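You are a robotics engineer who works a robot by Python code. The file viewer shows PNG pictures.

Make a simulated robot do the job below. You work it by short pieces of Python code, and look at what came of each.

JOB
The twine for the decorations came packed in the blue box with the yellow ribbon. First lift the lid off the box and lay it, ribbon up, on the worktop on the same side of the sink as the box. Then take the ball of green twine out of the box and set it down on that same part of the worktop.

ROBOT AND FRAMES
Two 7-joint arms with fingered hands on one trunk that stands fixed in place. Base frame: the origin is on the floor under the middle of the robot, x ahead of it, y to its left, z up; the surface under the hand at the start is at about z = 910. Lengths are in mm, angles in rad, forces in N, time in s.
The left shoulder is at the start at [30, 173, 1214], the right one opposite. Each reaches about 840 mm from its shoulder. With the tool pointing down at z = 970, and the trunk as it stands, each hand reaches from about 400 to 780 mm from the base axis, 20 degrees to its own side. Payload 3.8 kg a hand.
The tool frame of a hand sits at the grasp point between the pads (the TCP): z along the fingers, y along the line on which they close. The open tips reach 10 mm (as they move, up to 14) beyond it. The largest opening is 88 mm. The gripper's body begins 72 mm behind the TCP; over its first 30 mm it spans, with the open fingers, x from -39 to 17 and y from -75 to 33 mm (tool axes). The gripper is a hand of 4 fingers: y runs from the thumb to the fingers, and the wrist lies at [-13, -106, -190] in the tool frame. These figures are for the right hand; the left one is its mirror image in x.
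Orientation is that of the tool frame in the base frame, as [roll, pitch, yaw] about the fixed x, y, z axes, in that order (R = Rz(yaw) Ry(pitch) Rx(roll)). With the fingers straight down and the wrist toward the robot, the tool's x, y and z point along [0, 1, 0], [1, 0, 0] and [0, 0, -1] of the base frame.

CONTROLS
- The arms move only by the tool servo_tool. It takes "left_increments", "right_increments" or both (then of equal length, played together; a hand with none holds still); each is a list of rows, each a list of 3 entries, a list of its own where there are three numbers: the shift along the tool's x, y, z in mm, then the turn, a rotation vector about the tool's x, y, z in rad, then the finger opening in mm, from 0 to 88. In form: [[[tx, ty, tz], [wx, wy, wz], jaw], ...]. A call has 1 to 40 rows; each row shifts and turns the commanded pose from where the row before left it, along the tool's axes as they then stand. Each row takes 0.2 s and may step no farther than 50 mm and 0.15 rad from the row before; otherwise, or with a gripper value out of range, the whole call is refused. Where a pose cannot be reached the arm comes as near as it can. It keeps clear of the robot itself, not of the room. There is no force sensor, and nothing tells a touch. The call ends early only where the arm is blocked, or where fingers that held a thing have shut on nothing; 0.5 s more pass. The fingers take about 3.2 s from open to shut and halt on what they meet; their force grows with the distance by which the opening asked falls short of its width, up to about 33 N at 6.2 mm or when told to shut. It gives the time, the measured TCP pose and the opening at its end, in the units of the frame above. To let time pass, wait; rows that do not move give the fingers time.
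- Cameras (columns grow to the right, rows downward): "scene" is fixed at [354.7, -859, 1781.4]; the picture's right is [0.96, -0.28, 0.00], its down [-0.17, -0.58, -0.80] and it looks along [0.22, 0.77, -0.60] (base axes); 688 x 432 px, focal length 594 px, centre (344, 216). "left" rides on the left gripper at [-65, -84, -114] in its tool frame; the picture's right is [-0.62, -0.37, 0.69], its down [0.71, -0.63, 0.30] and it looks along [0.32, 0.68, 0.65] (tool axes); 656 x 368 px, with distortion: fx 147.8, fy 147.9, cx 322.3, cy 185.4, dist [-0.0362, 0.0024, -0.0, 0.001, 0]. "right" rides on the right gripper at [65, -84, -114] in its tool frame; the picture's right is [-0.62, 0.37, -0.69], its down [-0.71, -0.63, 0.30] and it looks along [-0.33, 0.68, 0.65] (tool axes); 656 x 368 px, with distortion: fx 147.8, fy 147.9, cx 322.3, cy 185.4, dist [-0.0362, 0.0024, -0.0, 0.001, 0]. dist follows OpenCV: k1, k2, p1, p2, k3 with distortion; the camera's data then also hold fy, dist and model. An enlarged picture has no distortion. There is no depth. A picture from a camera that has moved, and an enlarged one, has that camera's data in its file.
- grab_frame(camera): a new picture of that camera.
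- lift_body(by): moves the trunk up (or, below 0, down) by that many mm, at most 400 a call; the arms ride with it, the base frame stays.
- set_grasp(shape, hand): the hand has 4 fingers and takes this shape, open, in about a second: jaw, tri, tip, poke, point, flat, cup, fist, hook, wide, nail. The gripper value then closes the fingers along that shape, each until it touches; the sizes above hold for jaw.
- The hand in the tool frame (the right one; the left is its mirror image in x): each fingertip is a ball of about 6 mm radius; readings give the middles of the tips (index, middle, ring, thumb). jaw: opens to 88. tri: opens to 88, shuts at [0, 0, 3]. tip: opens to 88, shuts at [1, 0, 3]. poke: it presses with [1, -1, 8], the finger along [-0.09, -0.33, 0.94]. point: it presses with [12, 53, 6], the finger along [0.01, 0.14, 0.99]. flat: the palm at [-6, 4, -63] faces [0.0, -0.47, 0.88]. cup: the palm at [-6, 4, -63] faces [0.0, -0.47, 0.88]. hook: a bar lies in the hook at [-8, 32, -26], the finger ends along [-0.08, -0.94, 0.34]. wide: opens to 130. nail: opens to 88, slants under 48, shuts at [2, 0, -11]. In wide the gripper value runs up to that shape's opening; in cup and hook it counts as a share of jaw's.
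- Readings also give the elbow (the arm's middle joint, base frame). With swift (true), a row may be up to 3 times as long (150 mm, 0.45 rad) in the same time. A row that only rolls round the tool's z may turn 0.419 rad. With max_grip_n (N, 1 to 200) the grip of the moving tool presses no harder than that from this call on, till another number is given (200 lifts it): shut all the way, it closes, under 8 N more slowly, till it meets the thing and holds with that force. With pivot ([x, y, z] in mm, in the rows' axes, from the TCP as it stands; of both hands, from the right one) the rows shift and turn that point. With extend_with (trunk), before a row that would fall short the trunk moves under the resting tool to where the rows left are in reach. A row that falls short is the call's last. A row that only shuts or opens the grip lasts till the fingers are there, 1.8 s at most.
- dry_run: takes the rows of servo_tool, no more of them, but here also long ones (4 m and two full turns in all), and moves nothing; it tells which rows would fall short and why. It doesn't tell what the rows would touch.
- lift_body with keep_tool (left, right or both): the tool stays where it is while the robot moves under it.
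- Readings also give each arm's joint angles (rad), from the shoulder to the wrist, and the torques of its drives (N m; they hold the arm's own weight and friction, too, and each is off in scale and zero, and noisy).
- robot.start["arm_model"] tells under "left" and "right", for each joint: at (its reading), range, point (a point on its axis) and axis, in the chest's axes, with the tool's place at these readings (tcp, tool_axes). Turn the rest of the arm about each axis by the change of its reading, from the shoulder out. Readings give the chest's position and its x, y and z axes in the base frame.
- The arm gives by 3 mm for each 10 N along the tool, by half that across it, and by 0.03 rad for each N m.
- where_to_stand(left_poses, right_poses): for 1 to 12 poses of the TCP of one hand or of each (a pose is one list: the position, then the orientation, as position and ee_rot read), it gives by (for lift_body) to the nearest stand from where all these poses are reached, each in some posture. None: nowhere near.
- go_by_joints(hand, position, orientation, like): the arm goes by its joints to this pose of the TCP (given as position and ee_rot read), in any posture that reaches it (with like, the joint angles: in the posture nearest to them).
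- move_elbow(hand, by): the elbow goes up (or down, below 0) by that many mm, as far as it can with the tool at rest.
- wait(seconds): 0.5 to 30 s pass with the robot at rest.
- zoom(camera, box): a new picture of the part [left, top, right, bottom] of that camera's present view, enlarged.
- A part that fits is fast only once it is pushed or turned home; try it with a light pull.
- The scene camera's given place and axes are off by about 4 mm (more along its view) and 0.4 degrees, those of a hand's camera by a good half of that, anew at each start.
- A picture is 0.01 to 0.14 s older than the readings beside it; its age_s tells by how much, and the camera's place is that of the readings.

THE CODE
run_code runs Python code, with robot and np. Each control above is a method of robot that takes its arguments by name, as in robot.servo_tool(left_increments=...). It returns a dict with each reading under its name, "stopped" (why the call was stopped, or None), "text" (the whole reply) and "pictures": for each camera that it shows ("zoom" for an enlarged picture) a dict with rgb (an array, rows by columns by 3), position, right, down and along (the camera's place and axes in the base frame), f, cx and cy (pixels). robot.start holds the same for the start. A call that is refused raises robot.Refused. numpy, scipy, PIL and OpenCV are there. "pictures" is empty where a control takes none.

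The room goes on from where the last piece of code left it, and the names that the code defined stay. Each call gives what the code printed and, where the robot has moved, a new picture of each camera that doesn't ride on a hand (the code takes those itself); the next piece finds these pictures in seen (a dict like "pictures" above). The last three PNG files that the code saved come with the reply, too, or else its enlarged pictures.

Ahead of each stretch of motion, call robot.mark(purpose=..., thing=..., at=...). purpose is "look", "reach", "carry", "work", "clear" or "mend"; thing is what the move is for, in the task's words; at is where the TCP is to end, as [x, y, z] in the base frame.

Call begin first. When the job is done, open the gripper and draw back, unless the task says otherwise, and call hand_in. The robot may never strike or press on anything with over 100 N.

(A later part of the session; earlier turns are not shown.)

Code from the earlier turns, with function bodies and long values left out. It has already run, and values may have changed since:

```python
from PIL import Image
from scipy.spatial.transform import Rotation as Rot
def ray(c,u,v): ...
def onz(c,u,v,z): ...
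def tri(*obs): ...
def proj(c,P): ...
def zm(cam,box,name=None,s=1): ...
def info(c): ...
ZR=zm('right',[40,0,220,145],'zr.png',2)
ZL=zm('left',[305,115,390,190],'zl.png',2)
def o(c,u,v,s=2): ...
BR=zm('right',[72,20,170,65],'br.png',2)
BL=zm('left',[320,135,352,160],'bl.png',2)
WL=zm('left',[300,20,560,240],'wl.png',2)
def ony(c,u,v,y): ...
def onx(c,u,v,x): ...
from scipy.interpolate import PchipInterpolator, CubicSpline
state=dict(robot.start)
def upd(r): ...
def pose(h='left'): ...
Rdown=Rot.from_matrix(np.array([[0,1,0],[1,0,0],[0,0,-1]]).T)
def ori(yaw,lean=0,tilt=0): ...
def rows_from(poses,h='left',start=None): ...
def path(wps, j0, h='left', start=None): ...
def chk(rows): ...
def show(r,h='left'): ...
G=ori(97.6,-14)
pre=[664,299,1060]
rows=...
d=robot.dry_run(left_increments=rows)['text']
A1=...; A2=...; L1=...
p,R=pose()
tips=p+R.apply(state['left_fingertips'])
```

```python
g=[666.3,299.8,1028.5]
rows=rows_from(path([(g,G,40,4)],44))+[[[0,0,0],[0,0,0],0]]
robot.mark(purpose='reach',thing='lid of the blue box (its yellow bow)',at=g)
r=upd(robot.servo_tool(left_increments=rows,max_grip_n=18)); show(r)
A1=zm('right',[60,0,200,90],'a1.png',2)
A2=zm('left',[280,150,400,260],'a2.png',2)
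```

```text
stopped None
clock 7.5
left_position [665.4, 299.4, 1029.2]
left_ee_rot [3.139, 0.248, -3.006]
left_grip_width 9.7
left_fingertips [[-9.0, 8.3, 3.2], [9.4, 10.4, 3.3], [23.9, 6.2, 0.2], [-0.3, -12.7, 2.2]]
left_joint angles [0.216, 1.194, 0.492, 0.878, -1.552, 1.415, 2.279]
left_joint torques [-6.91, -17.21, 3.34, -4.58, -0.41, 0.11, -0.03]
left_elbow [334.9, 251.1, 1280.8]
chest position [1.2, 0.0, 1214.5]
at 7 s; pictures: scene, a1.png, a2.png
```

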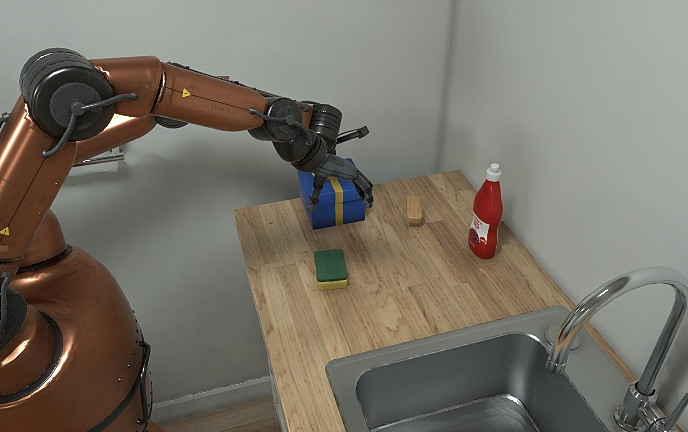

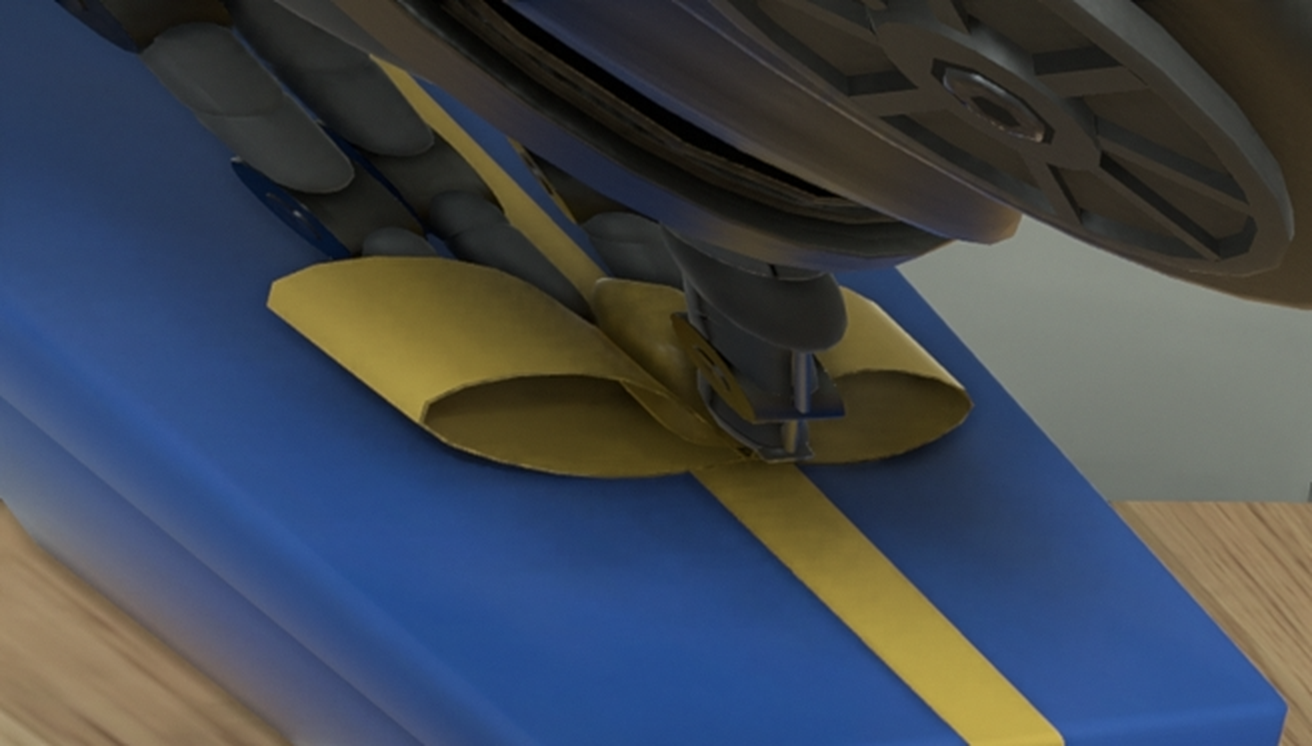

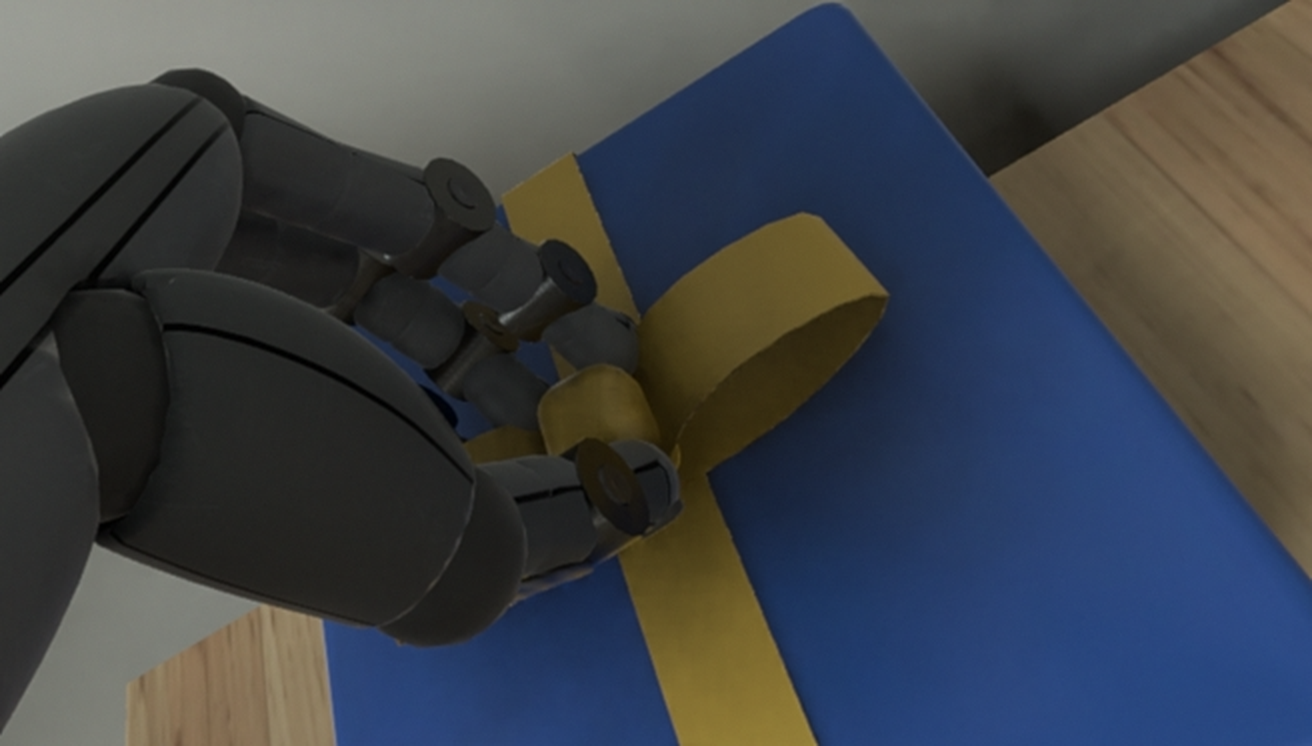

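```python
print('skirt',ony(ZR,868/2,557/2,230),ony(ZR,922/2,548/2,230),ony(ZR,862/2,494/2,230),ony(ZR,921/2,487/2,230))
pg,Rg=pose(); HOLD=A2
robot.mark(purpose='carry',thing='lid of the blue box',at=[517,280,957])
rows=rows_from([(pg+[0,0,dz],Rg,0) for dz in (3,9,17,27,38,48,54)])
r=upd(robot.servo_tool(left_increments=rows,max_grip_n=14)); show(r)
A2=zm('left',[280,150,400,260],'a2.png',2)
S1=zm('scene',[270,130,410,250],'s1.png',2)
```

```text
skirt [655.8 230.  983.1] [674.  230.  981.9] [ 655.4  230.  1013.9] [ 673.5  230.  1013.1]
stopped None
clock 9.2
left_position [666.8, 301.0, 1082.0]
left_ee_rot [3.139, 0.248, -3.006]
left_grip_width 10.7
left_fingertips [[-5.3, 8.8, 3.4], [9.7, 10.3, 2.9], [22.6, 4.9, -0.4], [-0.4, -14.2, 1.6]]
left_joint angles [0.183, 1.119, 0.496, 0.85, -1.506, 1.473, 2.201]
left_joint torques [-6.83, -16.63, 3.01, -4.89, -0.48, 0.1, -0.04]
left_elbow [329.3, 250.8, 1306.1]
chest position [1.2, 0.0, 1214.5]
at 9 s; pictures: scene, a2.png, s1.png
```

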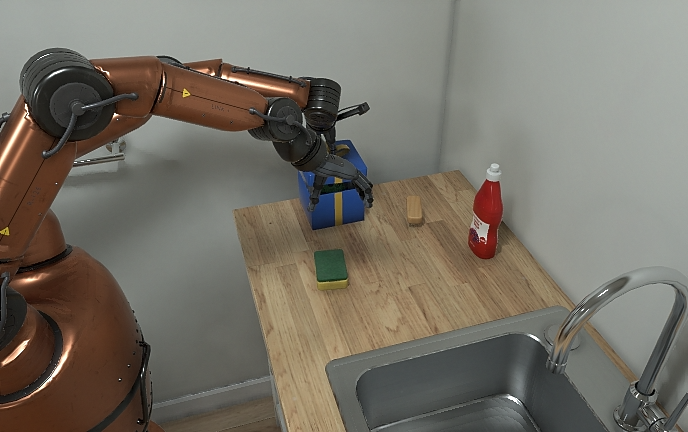

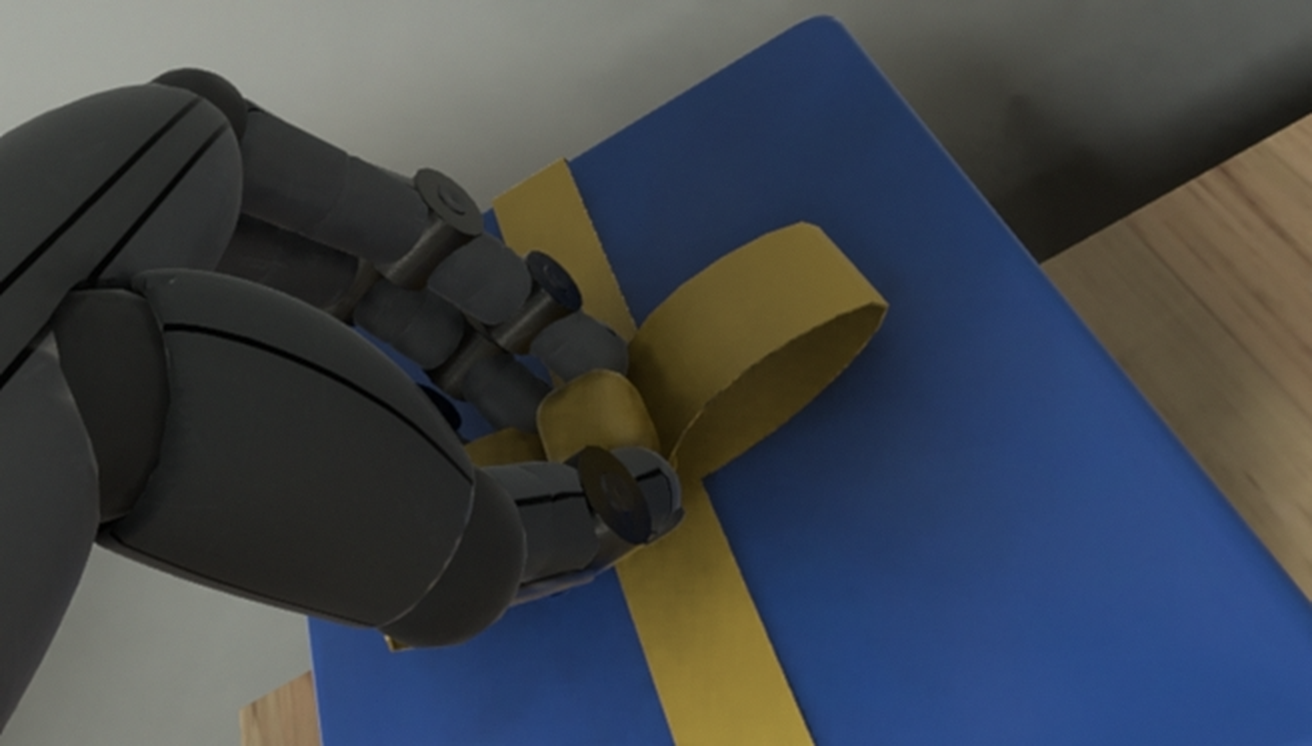

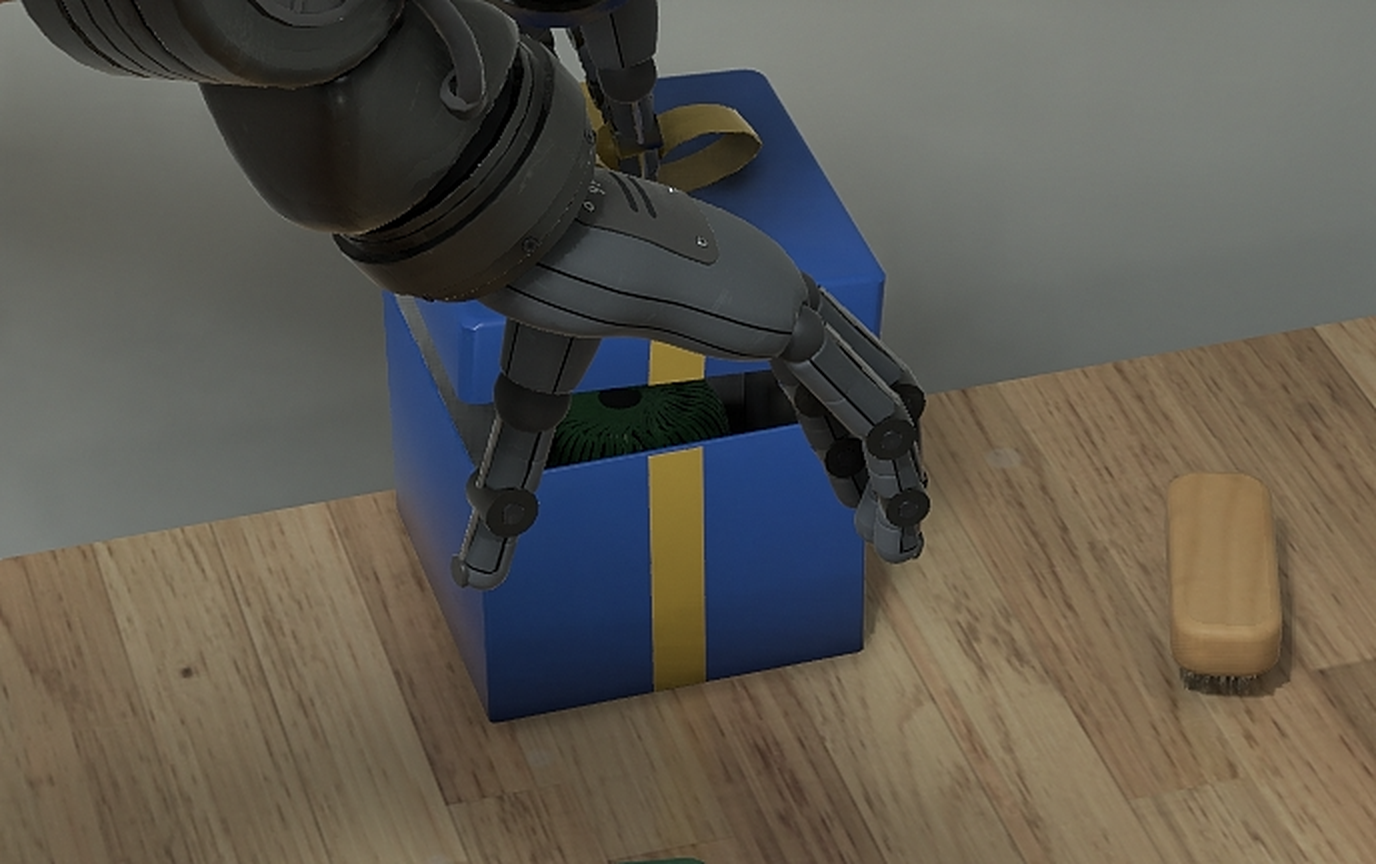

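```python
print(tri(o(ZR,690,706),o(ZL,957,405)),tri(o(L1,606,552),o(ZL,1011,699)),tri(o(A2,241,710),o(WL,459,682)), onz(A2,241/2,710/2,910))
P=path([([600,293,1085],Rg,0,4),([528,284,1078],Rg,0,4),([517,281,1040],Rg,0,3),([517,280,972],Rg,0,4),([517,280,957],Rg,0,3)],0)
print([p[0].round().tolist() for p in P])
rows=rows_from(P);chk(rows)
d=robot.dry_run(left_increments=rows)['text'];print(d)
if 'every row' in d:
    r=upd(robot.servo_tool(left_increments=rows)); show(r)
    A2=zm('left',[280,150,400,260],'a2.png',2)
    S1=zm('scene',[225,130,385,260],'s1.png',2)
    L2=robot.grab_frame(camera='left')['pictures']['left']
    Image.fromarray(L2['rgb']).resize((1312,736),Image.LANCZOS).save('l.png')
```

```text
(array([599.2, 234.4, 916.5]), [0.2, 0.2]) (array([511.5, 291.3, 912. ]), [1.3, 1.3]) (array([433.8, 373.4, 913.2]), [0.2, 0.2]) [430.75588822 374.80011404 910.        ]
[[660.0, 300.0, 1082.0], [642.0, 298.0, 1084.0], [620.0, 295.0, 1085.0], [600.0, 293.0, 1085.0], [580.0, 291.0, 1085.0], [558.0, 288.0, 1083.0], [539.0, 286.0, 1081.0], [528.0, 284.0, 1078.0], [523.0, 283.0, 1070.0], [519.0, 282.0, 1056.0], [517.0, 281.0, 1040.0], [517.0, 281.0, 1023.0], [517.0, 280.0, 1003.0], [517.0, 280.0, 984.0], [517.0, 280.0, 972.0], [517.0, 280.0, 965.0], [517.0, 280.0, 959.0], [517.0, 280.0, 957.0]]
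18 max step 22.1 0.0
every row is in reach
left fingertips at the last pose, as now bent (base frame): [[520.0, 289.0, 957.0], [505.0, 288.0, 953.0], [492.0, 281.0, 953.0], [518.0, 266.0, 957.0]]
stopped None
clock 13.1
left_position [515.8, 279.4, 957.6]
left_ee_rot [3.14, 0.247, -3.004]
left_grip_width 11.0
left_fingertips [[-5.2, 9.1, 3.7], [9.3, 10.7, 3.5], [23.0, 5.2, 1.1], [-0.4, -14.2, 1.6]]
left_joint angles [0.372, 0.951, 0.445, 1.77, -1.667, 1.314, 2.909]
left_joint torques [-5.2, -13.94, 3.95, -2.4, -0.36, 0.17, 0.02]
left_elbow [299.1, 308.7, 1333.1]
chest position [0.3, 0.1, 1213.4]
at 13 s; pictures: scene, a2.png, s1.png, l.png
```

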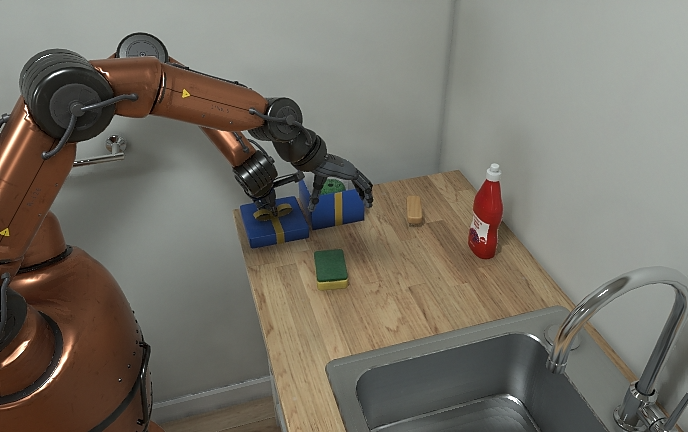

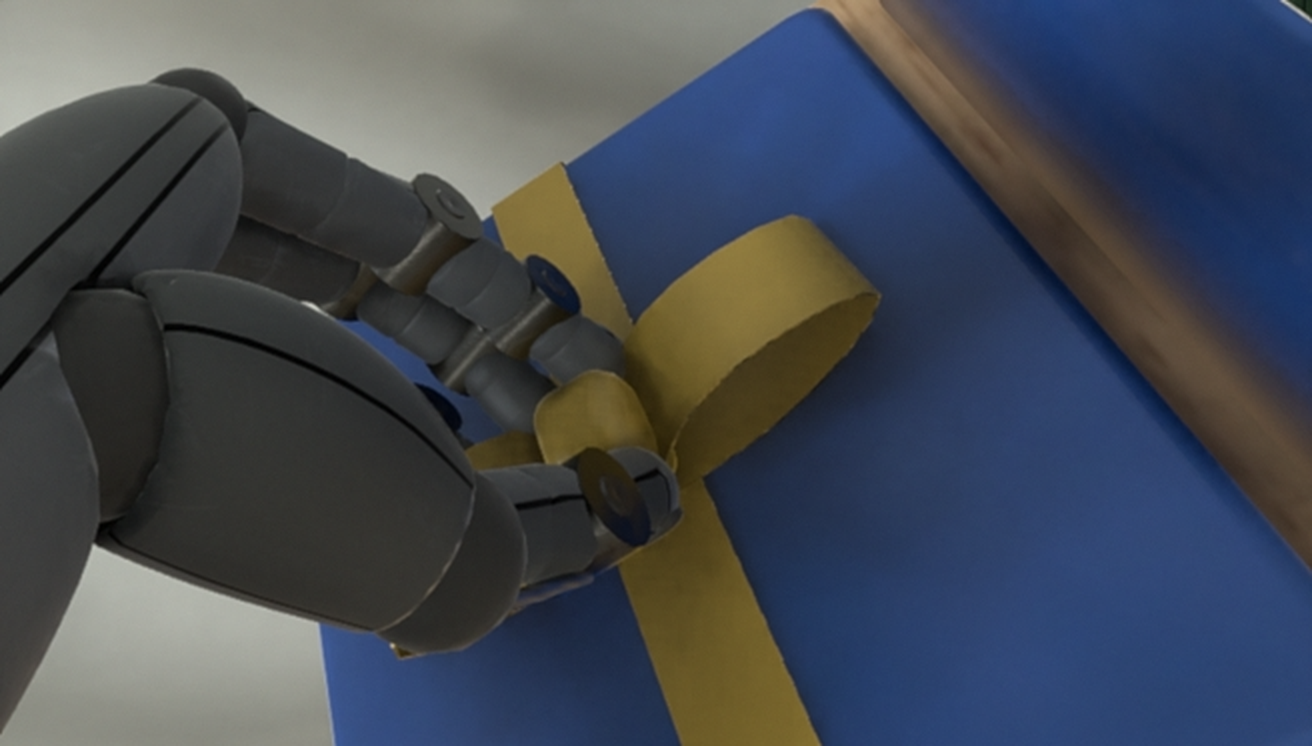

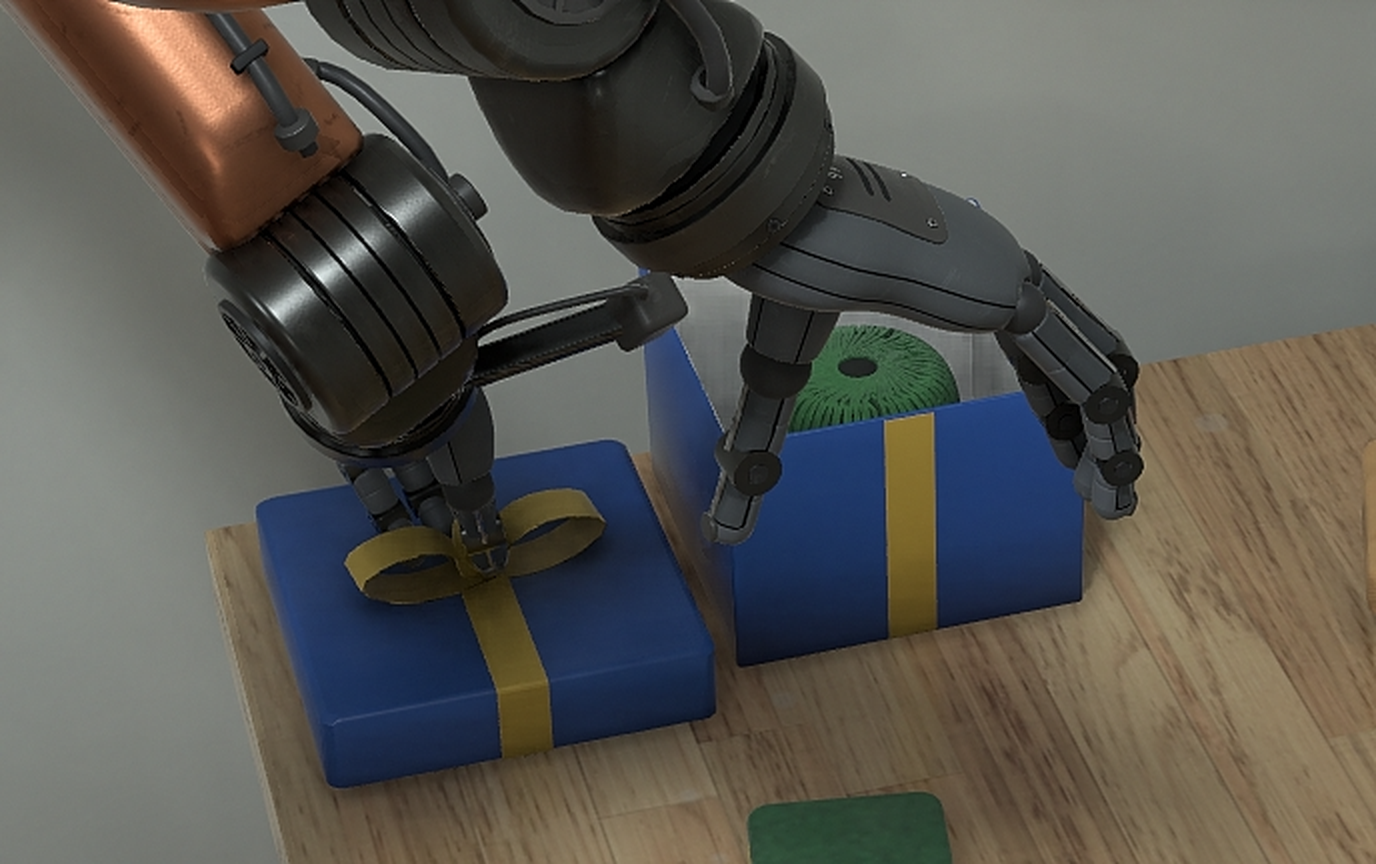

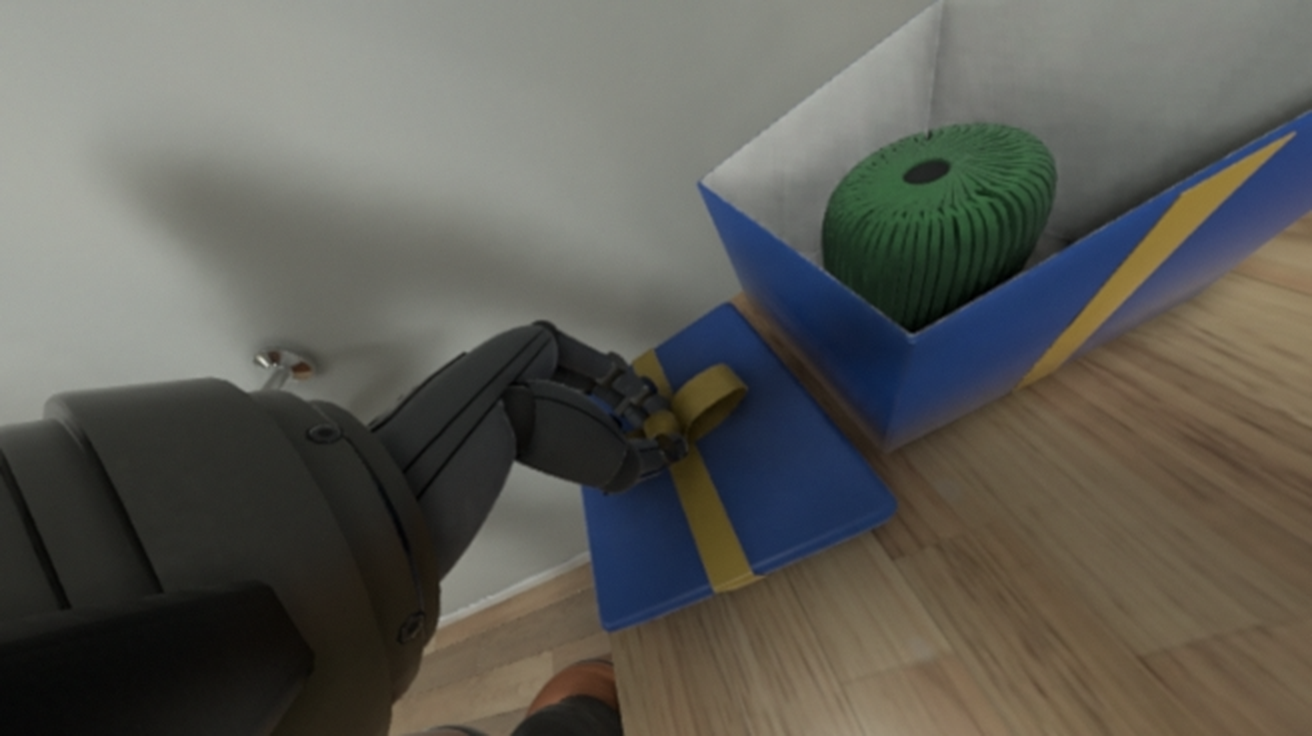

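```python
TL=zm('left',[345,0,540,180],'tl.png',2);info(TL)
TR=zm('right',[20,0,220,145],'tr.png',2);info(TR)
TS=zm('scene',[295,160,370,232],'ts.png',2)
```

```text
{'position': array([ 563.2,  199.5, 1083.4]), 'right': array([ 0.814 , -0.2563, -0.5212]), 'down': array([-0.5256, -0.707 , -0.4732]), 'along': array([-0.2472,  0.6591, -0.7102]), 'f': 270.4, 'cx': 82.9, 'cy': 382.7, 'age_s': 0.023} (373, 656, 3)
{'position': array([ 510.1,   48.2, 1274.4]), 'right': array([ 0.3674, -0.6206,  0.6927]), 'down': array([-0.6312, -0.7134, -0.3043]), 'along': array([ 0.683 , -0.3254, -0.6538]), 'f': 316.1, 'cx': 817.6, 'cy': 461.1, 'age_s': 0.038} (373, 656, 3)
at 13 s; pictures: tl.png, tr.png, ts.png
```

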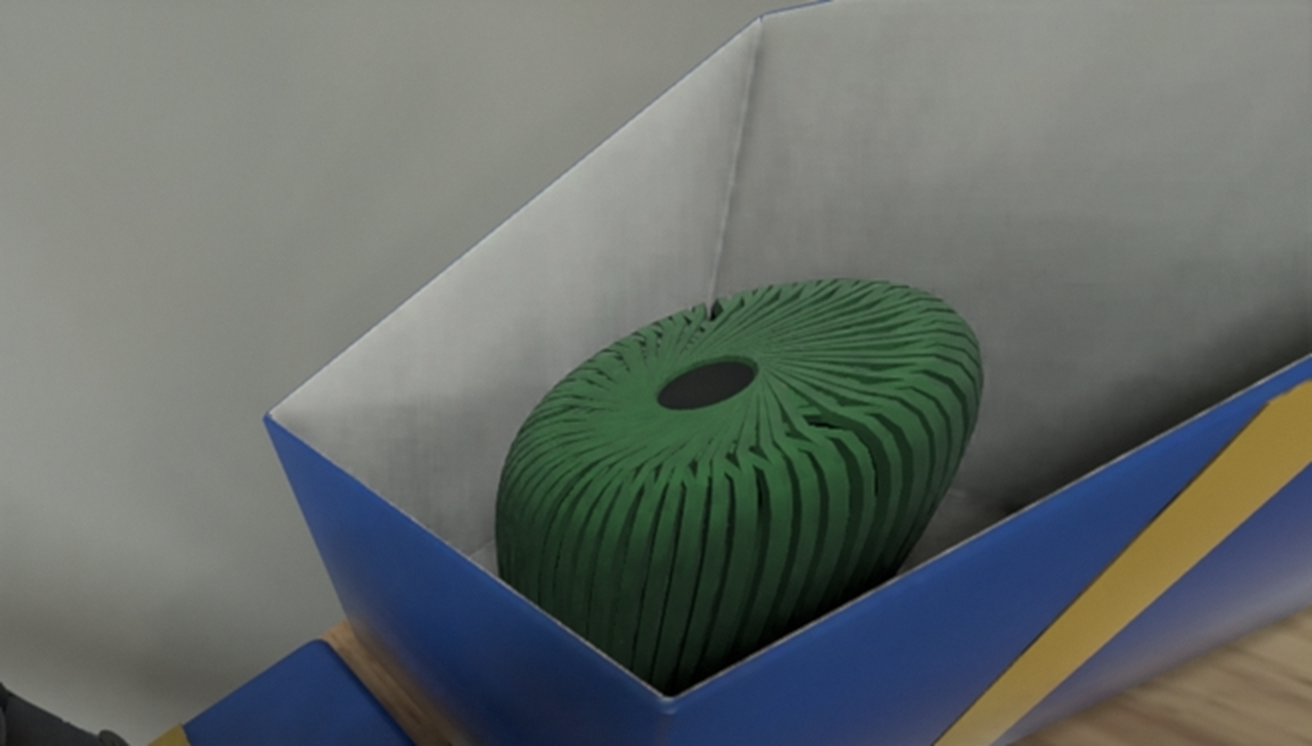

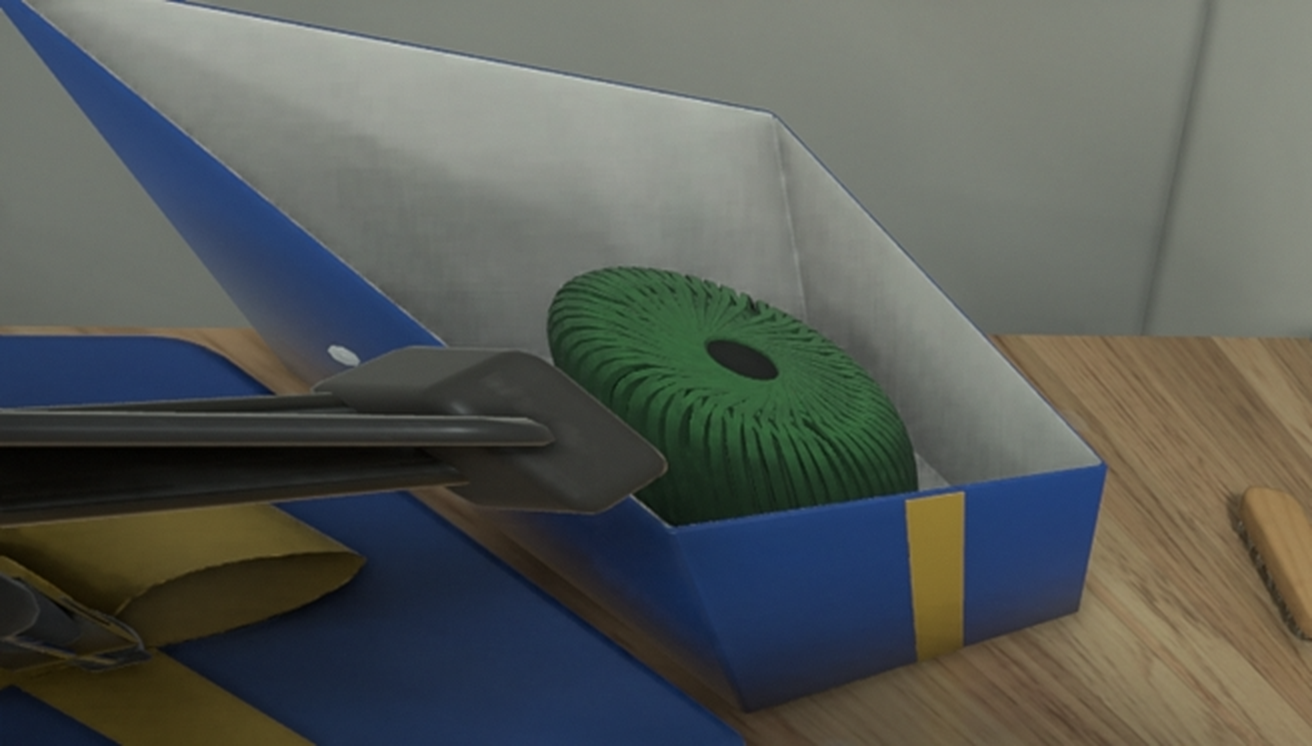

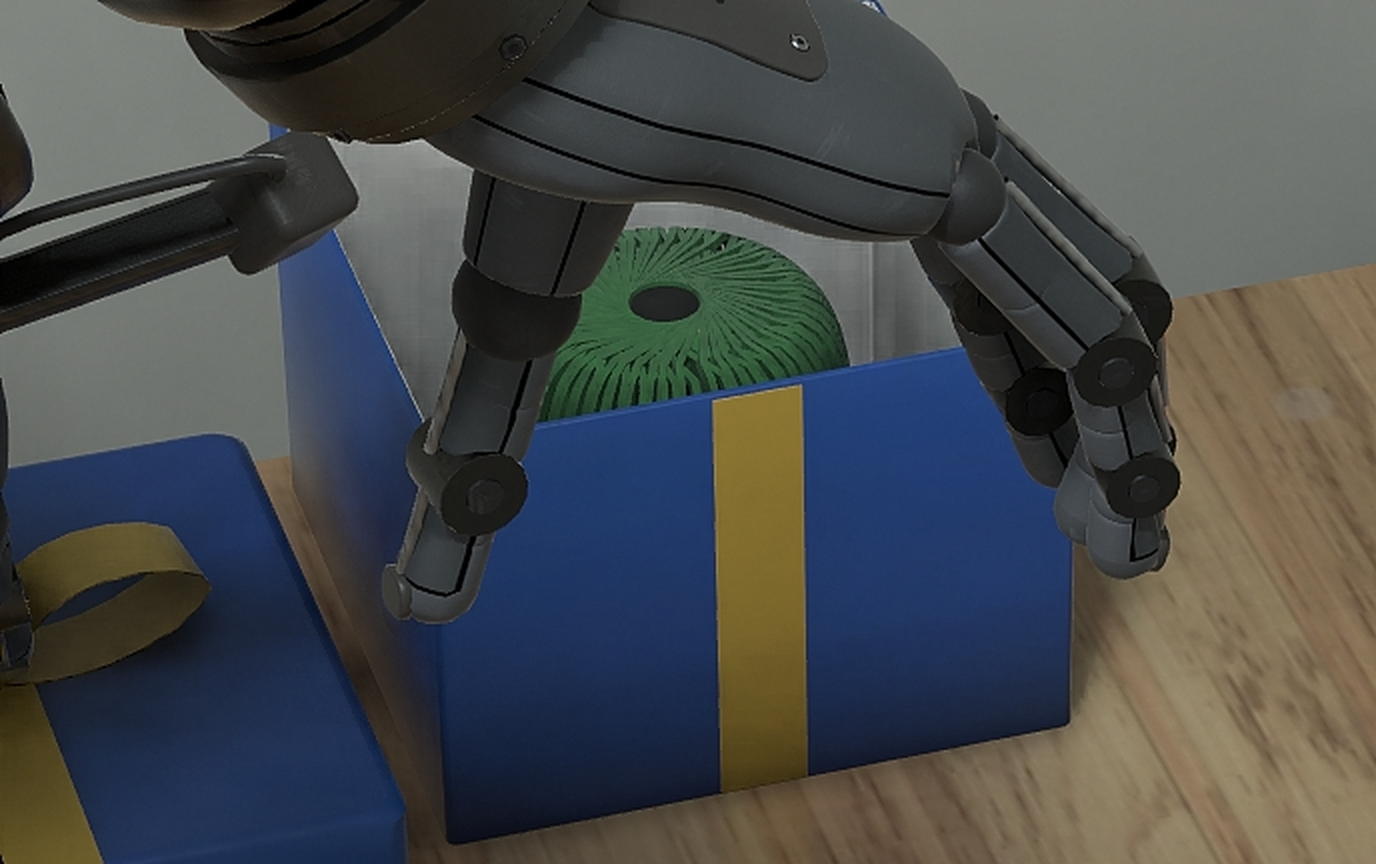

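```python
print('hole',tri(o(TL,708,385),o(TR,742,359)), tri(o(TL,708,385),o(TR,742,359),o(TS,664,303)))
print('rim NL',tri(o(TL,669,703),o(TR,675,530)))
print('rim FR',tri(o(TL,760,16),o(TR,773,113)))
for zr in (1009,1011):
    print(zr,[onz(*o(c,u,v),zr).round(1).tolist() for c,u,v in [(TL,669,703),(TR,675,530),(TL,760,16),(TR,773,113),(TL,266,416),(TR,1104,464)]])
for z in (970,975,980,985,990):
    print(z,onz(*o(TL,708,385),z).round(1),onz(*o(TR,742,359),z).round(1),onz(*o(TS,664,303),z).round(1))
print('scene ribbon rim', onz(*o(TS,757,393),1010).round(1), onz(*o(TR,935,496),1010).round(1),onz(*o(TS,764,784),912).round(1), onz(*o(TR,940,653),912).round(1))
def prof(c,pts,ctr):
    for u,v in pts:
        o_,d=ray(c,u/2,v/2); t=((np.array(ctr)-o_[:2])@d[:2])/(d[:2]@d[:2]); q=o_+d*t
        print((u,v),'r',round(np.linalg.norm(q[:2]-ctr),1),'z',round(q[2],1))
ctr=tri(o(TL,708,385),o(TR,742,359))[0][:2]
prof(TL,[(497,560),(497,500),(510,445),(983,375),(975,420),(945,495),(900,570)],ctr)
prof(TR,[(547,325),(553,360),(917,485),(910,440)],ctr)
```

```text
hole (array([662.3, 295.6, 988.9]), [1.2, 1.2]) (array([658. , 291.6, 989.1]), [2.4, 4.8, 7.1])
rim NL (array([ 599. ,  231. , 1012.4]), [0.3, 0.3])
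rim FR (array([ 728. ,  362.9, 1008.4]), [0.7, 0.7])
1009 [[600.4, 232.3, 1009.0], [600.5, 233.6, 1009.0], [726.4, 360.5, 1009.0], [727.4, 363.0, 1009.0], [599.3, 358.1, 1009.0], [727.5, 234.6, 1009.0]]
1011 [[599.4, 231.4, 1011.0], [599.8, 232.2, 1011.0], [722.0, 356.2, 1011.0], [725.8, 360.6, 1011.0], [598.3, 353.9, 1011.0], [725.9, 233.2, 1011.0]]
970 [681.5 312.8 970. ] [672.5 313.6 970. ] [659.2 309.1 970. ]
975 [676.3 307.8 975. ] [669.8 309.2 975. ] [657.4 301.9 975. ]
980 [671.  302.8 980. ] [667.1 304.9 980. ] [655.5 294.7 980. ]
985 [665.8 297.8 985. ] [664.5 300.5 985. ] [653.6 287.5 985. ]
990 [660.6 292.9 990. ] [661.8 296.2 990. ] [651.7 280.3 990. ]
scene ribbon rim [ 653.2  217.  1010. ] [ 662.7  231.5 1010. ] [655.3 221.5 912. ] [664.5 234.4 912. ]
(497, 560) r 37.0 z 956.8
(497, 500) r 35.6 z 976.0
(510, 445) r 32.0 z 989.1
(983, 375) r 34.0 z 984.9
(975, 420) r 35.8 z 977.5
(945, 495) r 37.3 z 963.0
(900, 570) r 37.4 z 944.3
(547, 325) r 35.7 z 985.9
(553, 360) r 37.6 z 973.8
(917, 485) r 36.5 z 957.9
(910, 440) r 35.4 z 979.9
at 13 s; pictures: none, as the robot has not moved
```

```python
for t in (6,-6): print(t,ori(32,0,t).as_matrix().T.round(2).tolist())
T=ori(32,0,-6); assert T.apply([0,0,1])[0]>0
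C=np.array([663.3,297.3,965.]); gt=C-ori(32).apply([2,1.0,0])
p,R=pose()
rel=rows_from([(p,R,30),(p+[0,0,8],R,36),(p+[0,0,25],R,42)])
st=(p+[0,0,25],R)
P=path([(p+[0,0,25],R,42,2),([528,281,1045],ori(86,-11,-1),60,3),([595,288,1075],ori(57,-5,-4),82,4),([gt[0]-4,gt[1]-1,1058],ori(34,-0.3,-6),88,4),([gt[0],gt[1],1032],T,88,2)],30)
rows=[[[0,0,0],[0,0,0],30]]+rows_from(P);chk(rows)
d=robot.dry_run(left_increments=rows)['text'];print(d)
if 'every row' in d and max(np.linalg.norm(r[1]) for r in rows)<0.15:
    robot.mark(purpose='clear',thing='lid of the blue box',at=p.tolist())
    r=upd(robot.servo_tool(left_increments=rows[:1])); print(r['left_grip_width'],r['stopped'])
    robot.mark(purpose='reach',thing='ball of green twine',at=gt.tolist())
    r=upd(robot.servo_tool(left_increments=rows[1:])); show(r)
    A2=zm('left',[270,130,450,310],'a2.png',2)
    A1=zm('right',[20,0,220,145],'a1.png',2)
```

```text
6 [[-0.53, 0.85, 0.0], [0.84, 0.53, -0.1], [-0.09, -0.06, -0.99]]
-6 [[-0.53, 0.85, 0.0], [0.84, 0.53, 0.1], [0.09, 0.06, -0.99]]
16 max step 24.5 0.141
every row is in reach
left fingertips at the last pose, as now bent (base frame): [[674.0, 295.0, 1029.0], [668.0, 308.0, 1031.0], [655.0, 317.0, 1032.0], [652.0, 286.0, 1029.0]]
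31.4 None
stopped None
clock 17.7
left_position [664.4, 294.8, 1029.7]
left_ee_rot [3.042, -0.003, 2.132]
left_grip_width 82.3
left_fingertips [[-4.3, 44.7, 3.7], [9.3, 49.7, 3.2], [23.3, 49.8, 0.7], [-0.1, -49.3, 1.6]]
left_joint angles [0.433, 0.955, 0.534, 1.361, -1.796, 0.827, 1.515]
left_joint torques [-5.63, -15.96, 4.6, -3.97, -0.49, -0.12, 0.09]
left_elbow [292.9, 321.3, 1333.0]
chest position [0.4, 1.3, 1212.7]
at 18 s; pictures: scene, a2.png, a1.png
```

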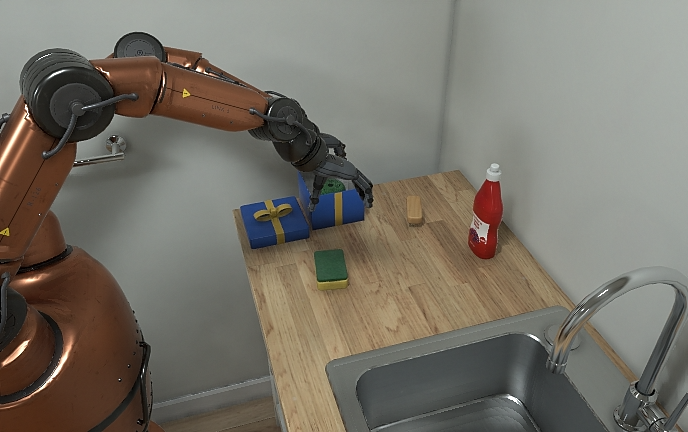

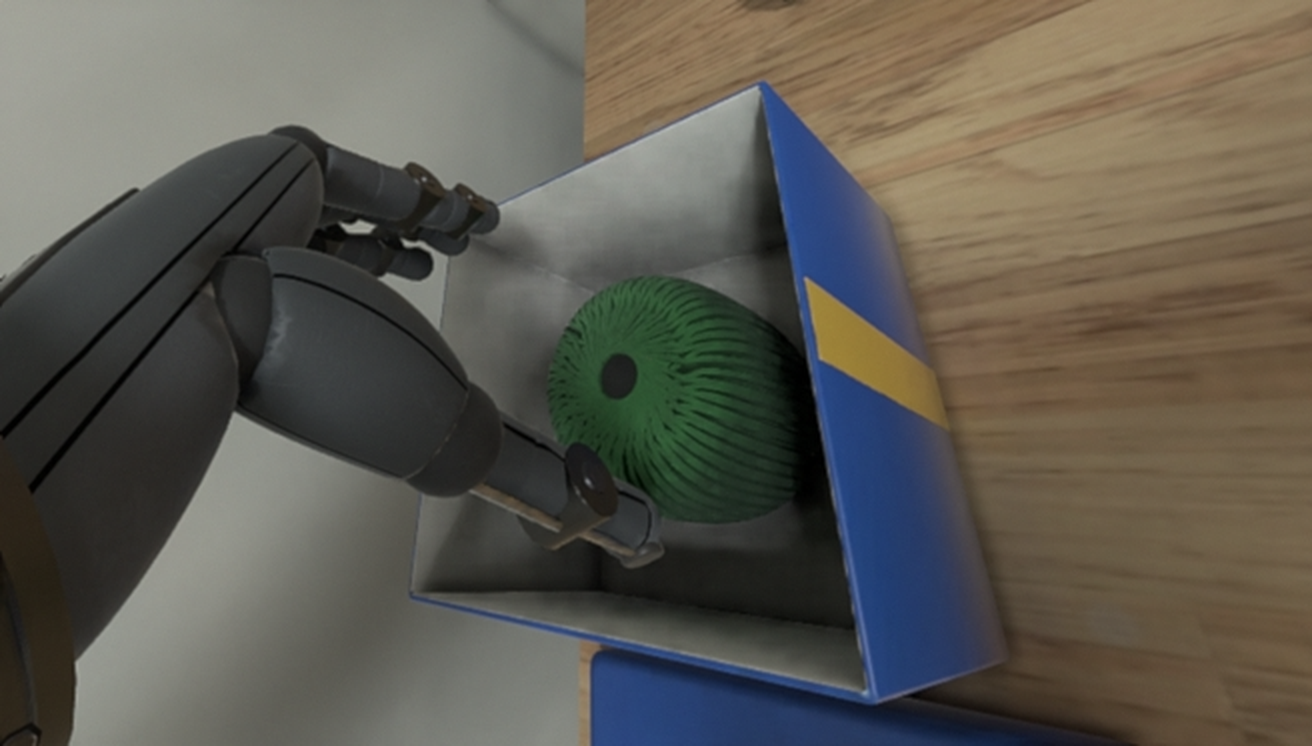

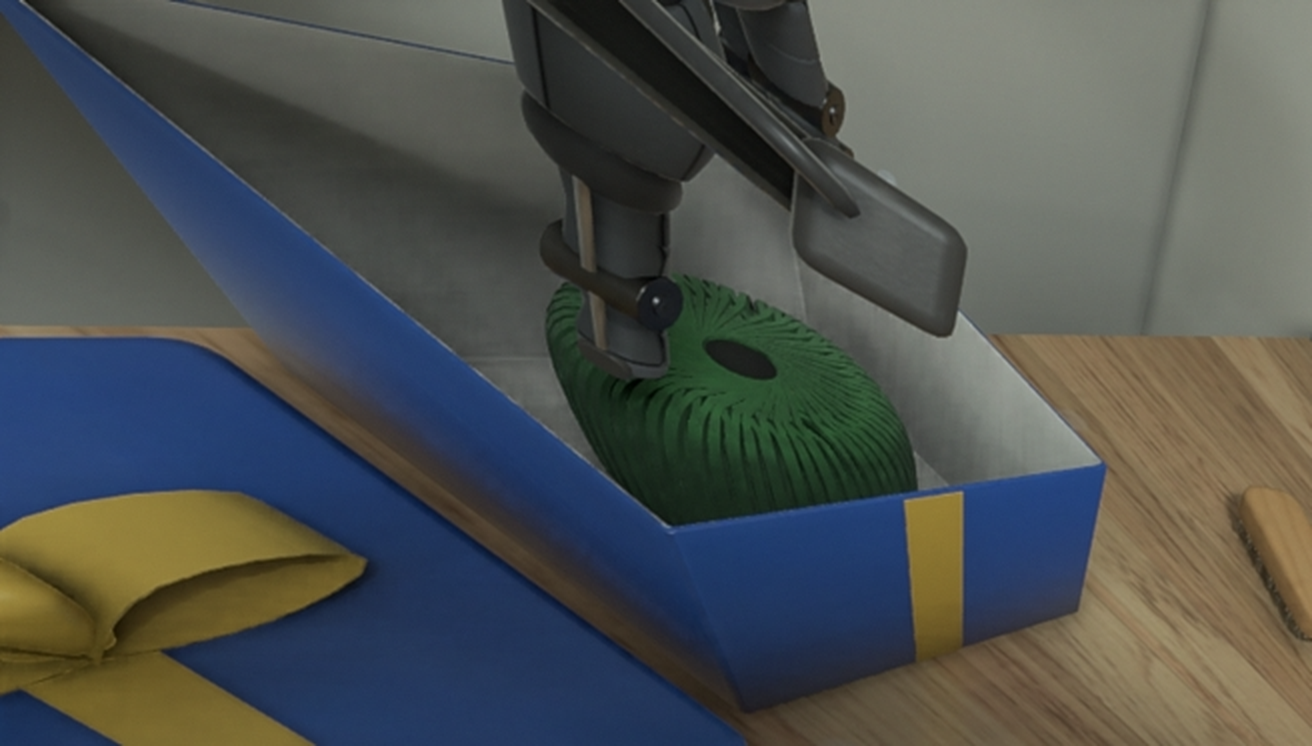

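```python
print('hole',tri(o(TL,708,385),o(A2,619,376)),tri(o(TL,708,385),o(TR,742,359),o(A2,619,376)))
print('NL',tri(o(TL,669,703),o(A2,872,701)),'FL',tri(o(TL,266,416),o(A2,410,597)),'NR',tri(o(TR,1104,464),o(A2,763,82)))
print([onz(*o(A2,u,v),1009).round(1) for u,v in [(872,701),(410,597),(763,82)]], onz(*o(A2,1007,660),911))
ctr=tri(o(TL,708,385),o(A2,619,376))[0][:2]
prof(A2,[(650,276),(700,285),(745,305),(700,522),(740,521),(670,518)],ctr)
r=robot.grab_frame(camera='left'); print(r['text'])
p,R=pose();print((p+R.apply(state['left_fingertips'])).round(1))
```

```text
hole (array([665.9, 298.4, 985. ]), [0.4, 0.4]) (array([665. , 298.4, 985.8]), [1.1, 1.6, 0.6])
NL (array([ 601.4,  233.7, 1007.1]), [0.6, 0.6]) FL (array([ 600.5,  363.4, 1006.5]), [0.1, 0.1]) NR (array([ 726.2,  233.1, 1011.6]), [0.6, 0.6])
[array([ 601.6,  233.7, 1009. ]), array([ 601. ,  359.9, 1009. ]), array([ 729.2,  234.2, 1009. ])] [601.45522433 233.93935437 911.        ]
(650, 276) r 31.2 z 995.8
(700, 285) r 36.2 z 974.9
(745, 305) r 38.0 z 948.8
(700, 522) r 37.7 z 940.3
(740, 521) r 35.7 z 912.1
(670, 518) r 37.7 z 957.8
taken
[[ 704.7  315.  1030.4]
 [ 701.6  329.2 1031.5]
 [ 694.   340.9 1034. ]
 [ 623.   268.7 1023.2]]
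at 18 s; pictures: none, as the robot has not moved
```

```python
C=np.array([665.3,298.4,961.]); gt=C-ori(32).apply([2,-0.5,0])
rows=rows_from([([gt[0],gt[1],z],T,88) for z in (1022,1008,992,977,966,961)])
robot.mark(purpose='reach',thing='ball of green twine',at=gt.tolist())
r=upd(robot.servo_tool(left_increments=rows)); show(r)
if r['stopped'] is None and np.linalg.norm(np.array(r['left_position'])-gt)<4:
    r=upd(robot.servo_tool(left_increments=[[[0,0,0],[0,0,0],55]],max_grip_n=16)); show(r)
A2=zm('left',[270,130,450,310],'a2.png',2)
A1=zm('right',[20,0,220,145],'a1.png',2)
```

```text
stopped None
clock 19.6
left_position [666.3, 295.5, 963.1]
left_ee_rot [3.031, -0.002, 2.124]
left_grip_width 82.3
left_fingertips [[-4.3, 44.7, 3.7], [9.3, 49.7, 3.2], [23.3, 49.8, 0.7], [-0.1, -49.3, 1.6]]
left_joint angles [0.454, 1.08, 0.492, 1.335, -1.963, 0.778, 1.649]
left_joint torques [-6.1, -16.51, 4.7, -3.71, -0.35, -0.01, 0.01]
left_elbow [306.8, 325.1, 1291.7]
chest position [0.3, 1.3, 1212.9]
stopped None
clock 20.7
left_position [666.3, 295.4, 963.5]
left_ee_rot [3.031, -0.002, 2.124]
left_grip_width 72.2
left_fingertips [[-5.5, 39.8, 4.4], [8.5, 40.7, 2.9], [22.6, 37.7, 0.0], [0.0, -38.0, 3.7]]
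left_joint angles [0.454, 1.08, 0.492, 1.335, -1.962, 0.778, 1.648]
left_joint torques [-5.84, -15.99, 4.48, -3.92, -0.41, -0.03, 0.04]
left_elbow [306.8, 325.1, 1291.7]
chest position [0.3, 1.3, 1212.9]
at 21 s; pictures: scene, a2.png, a1.png
```

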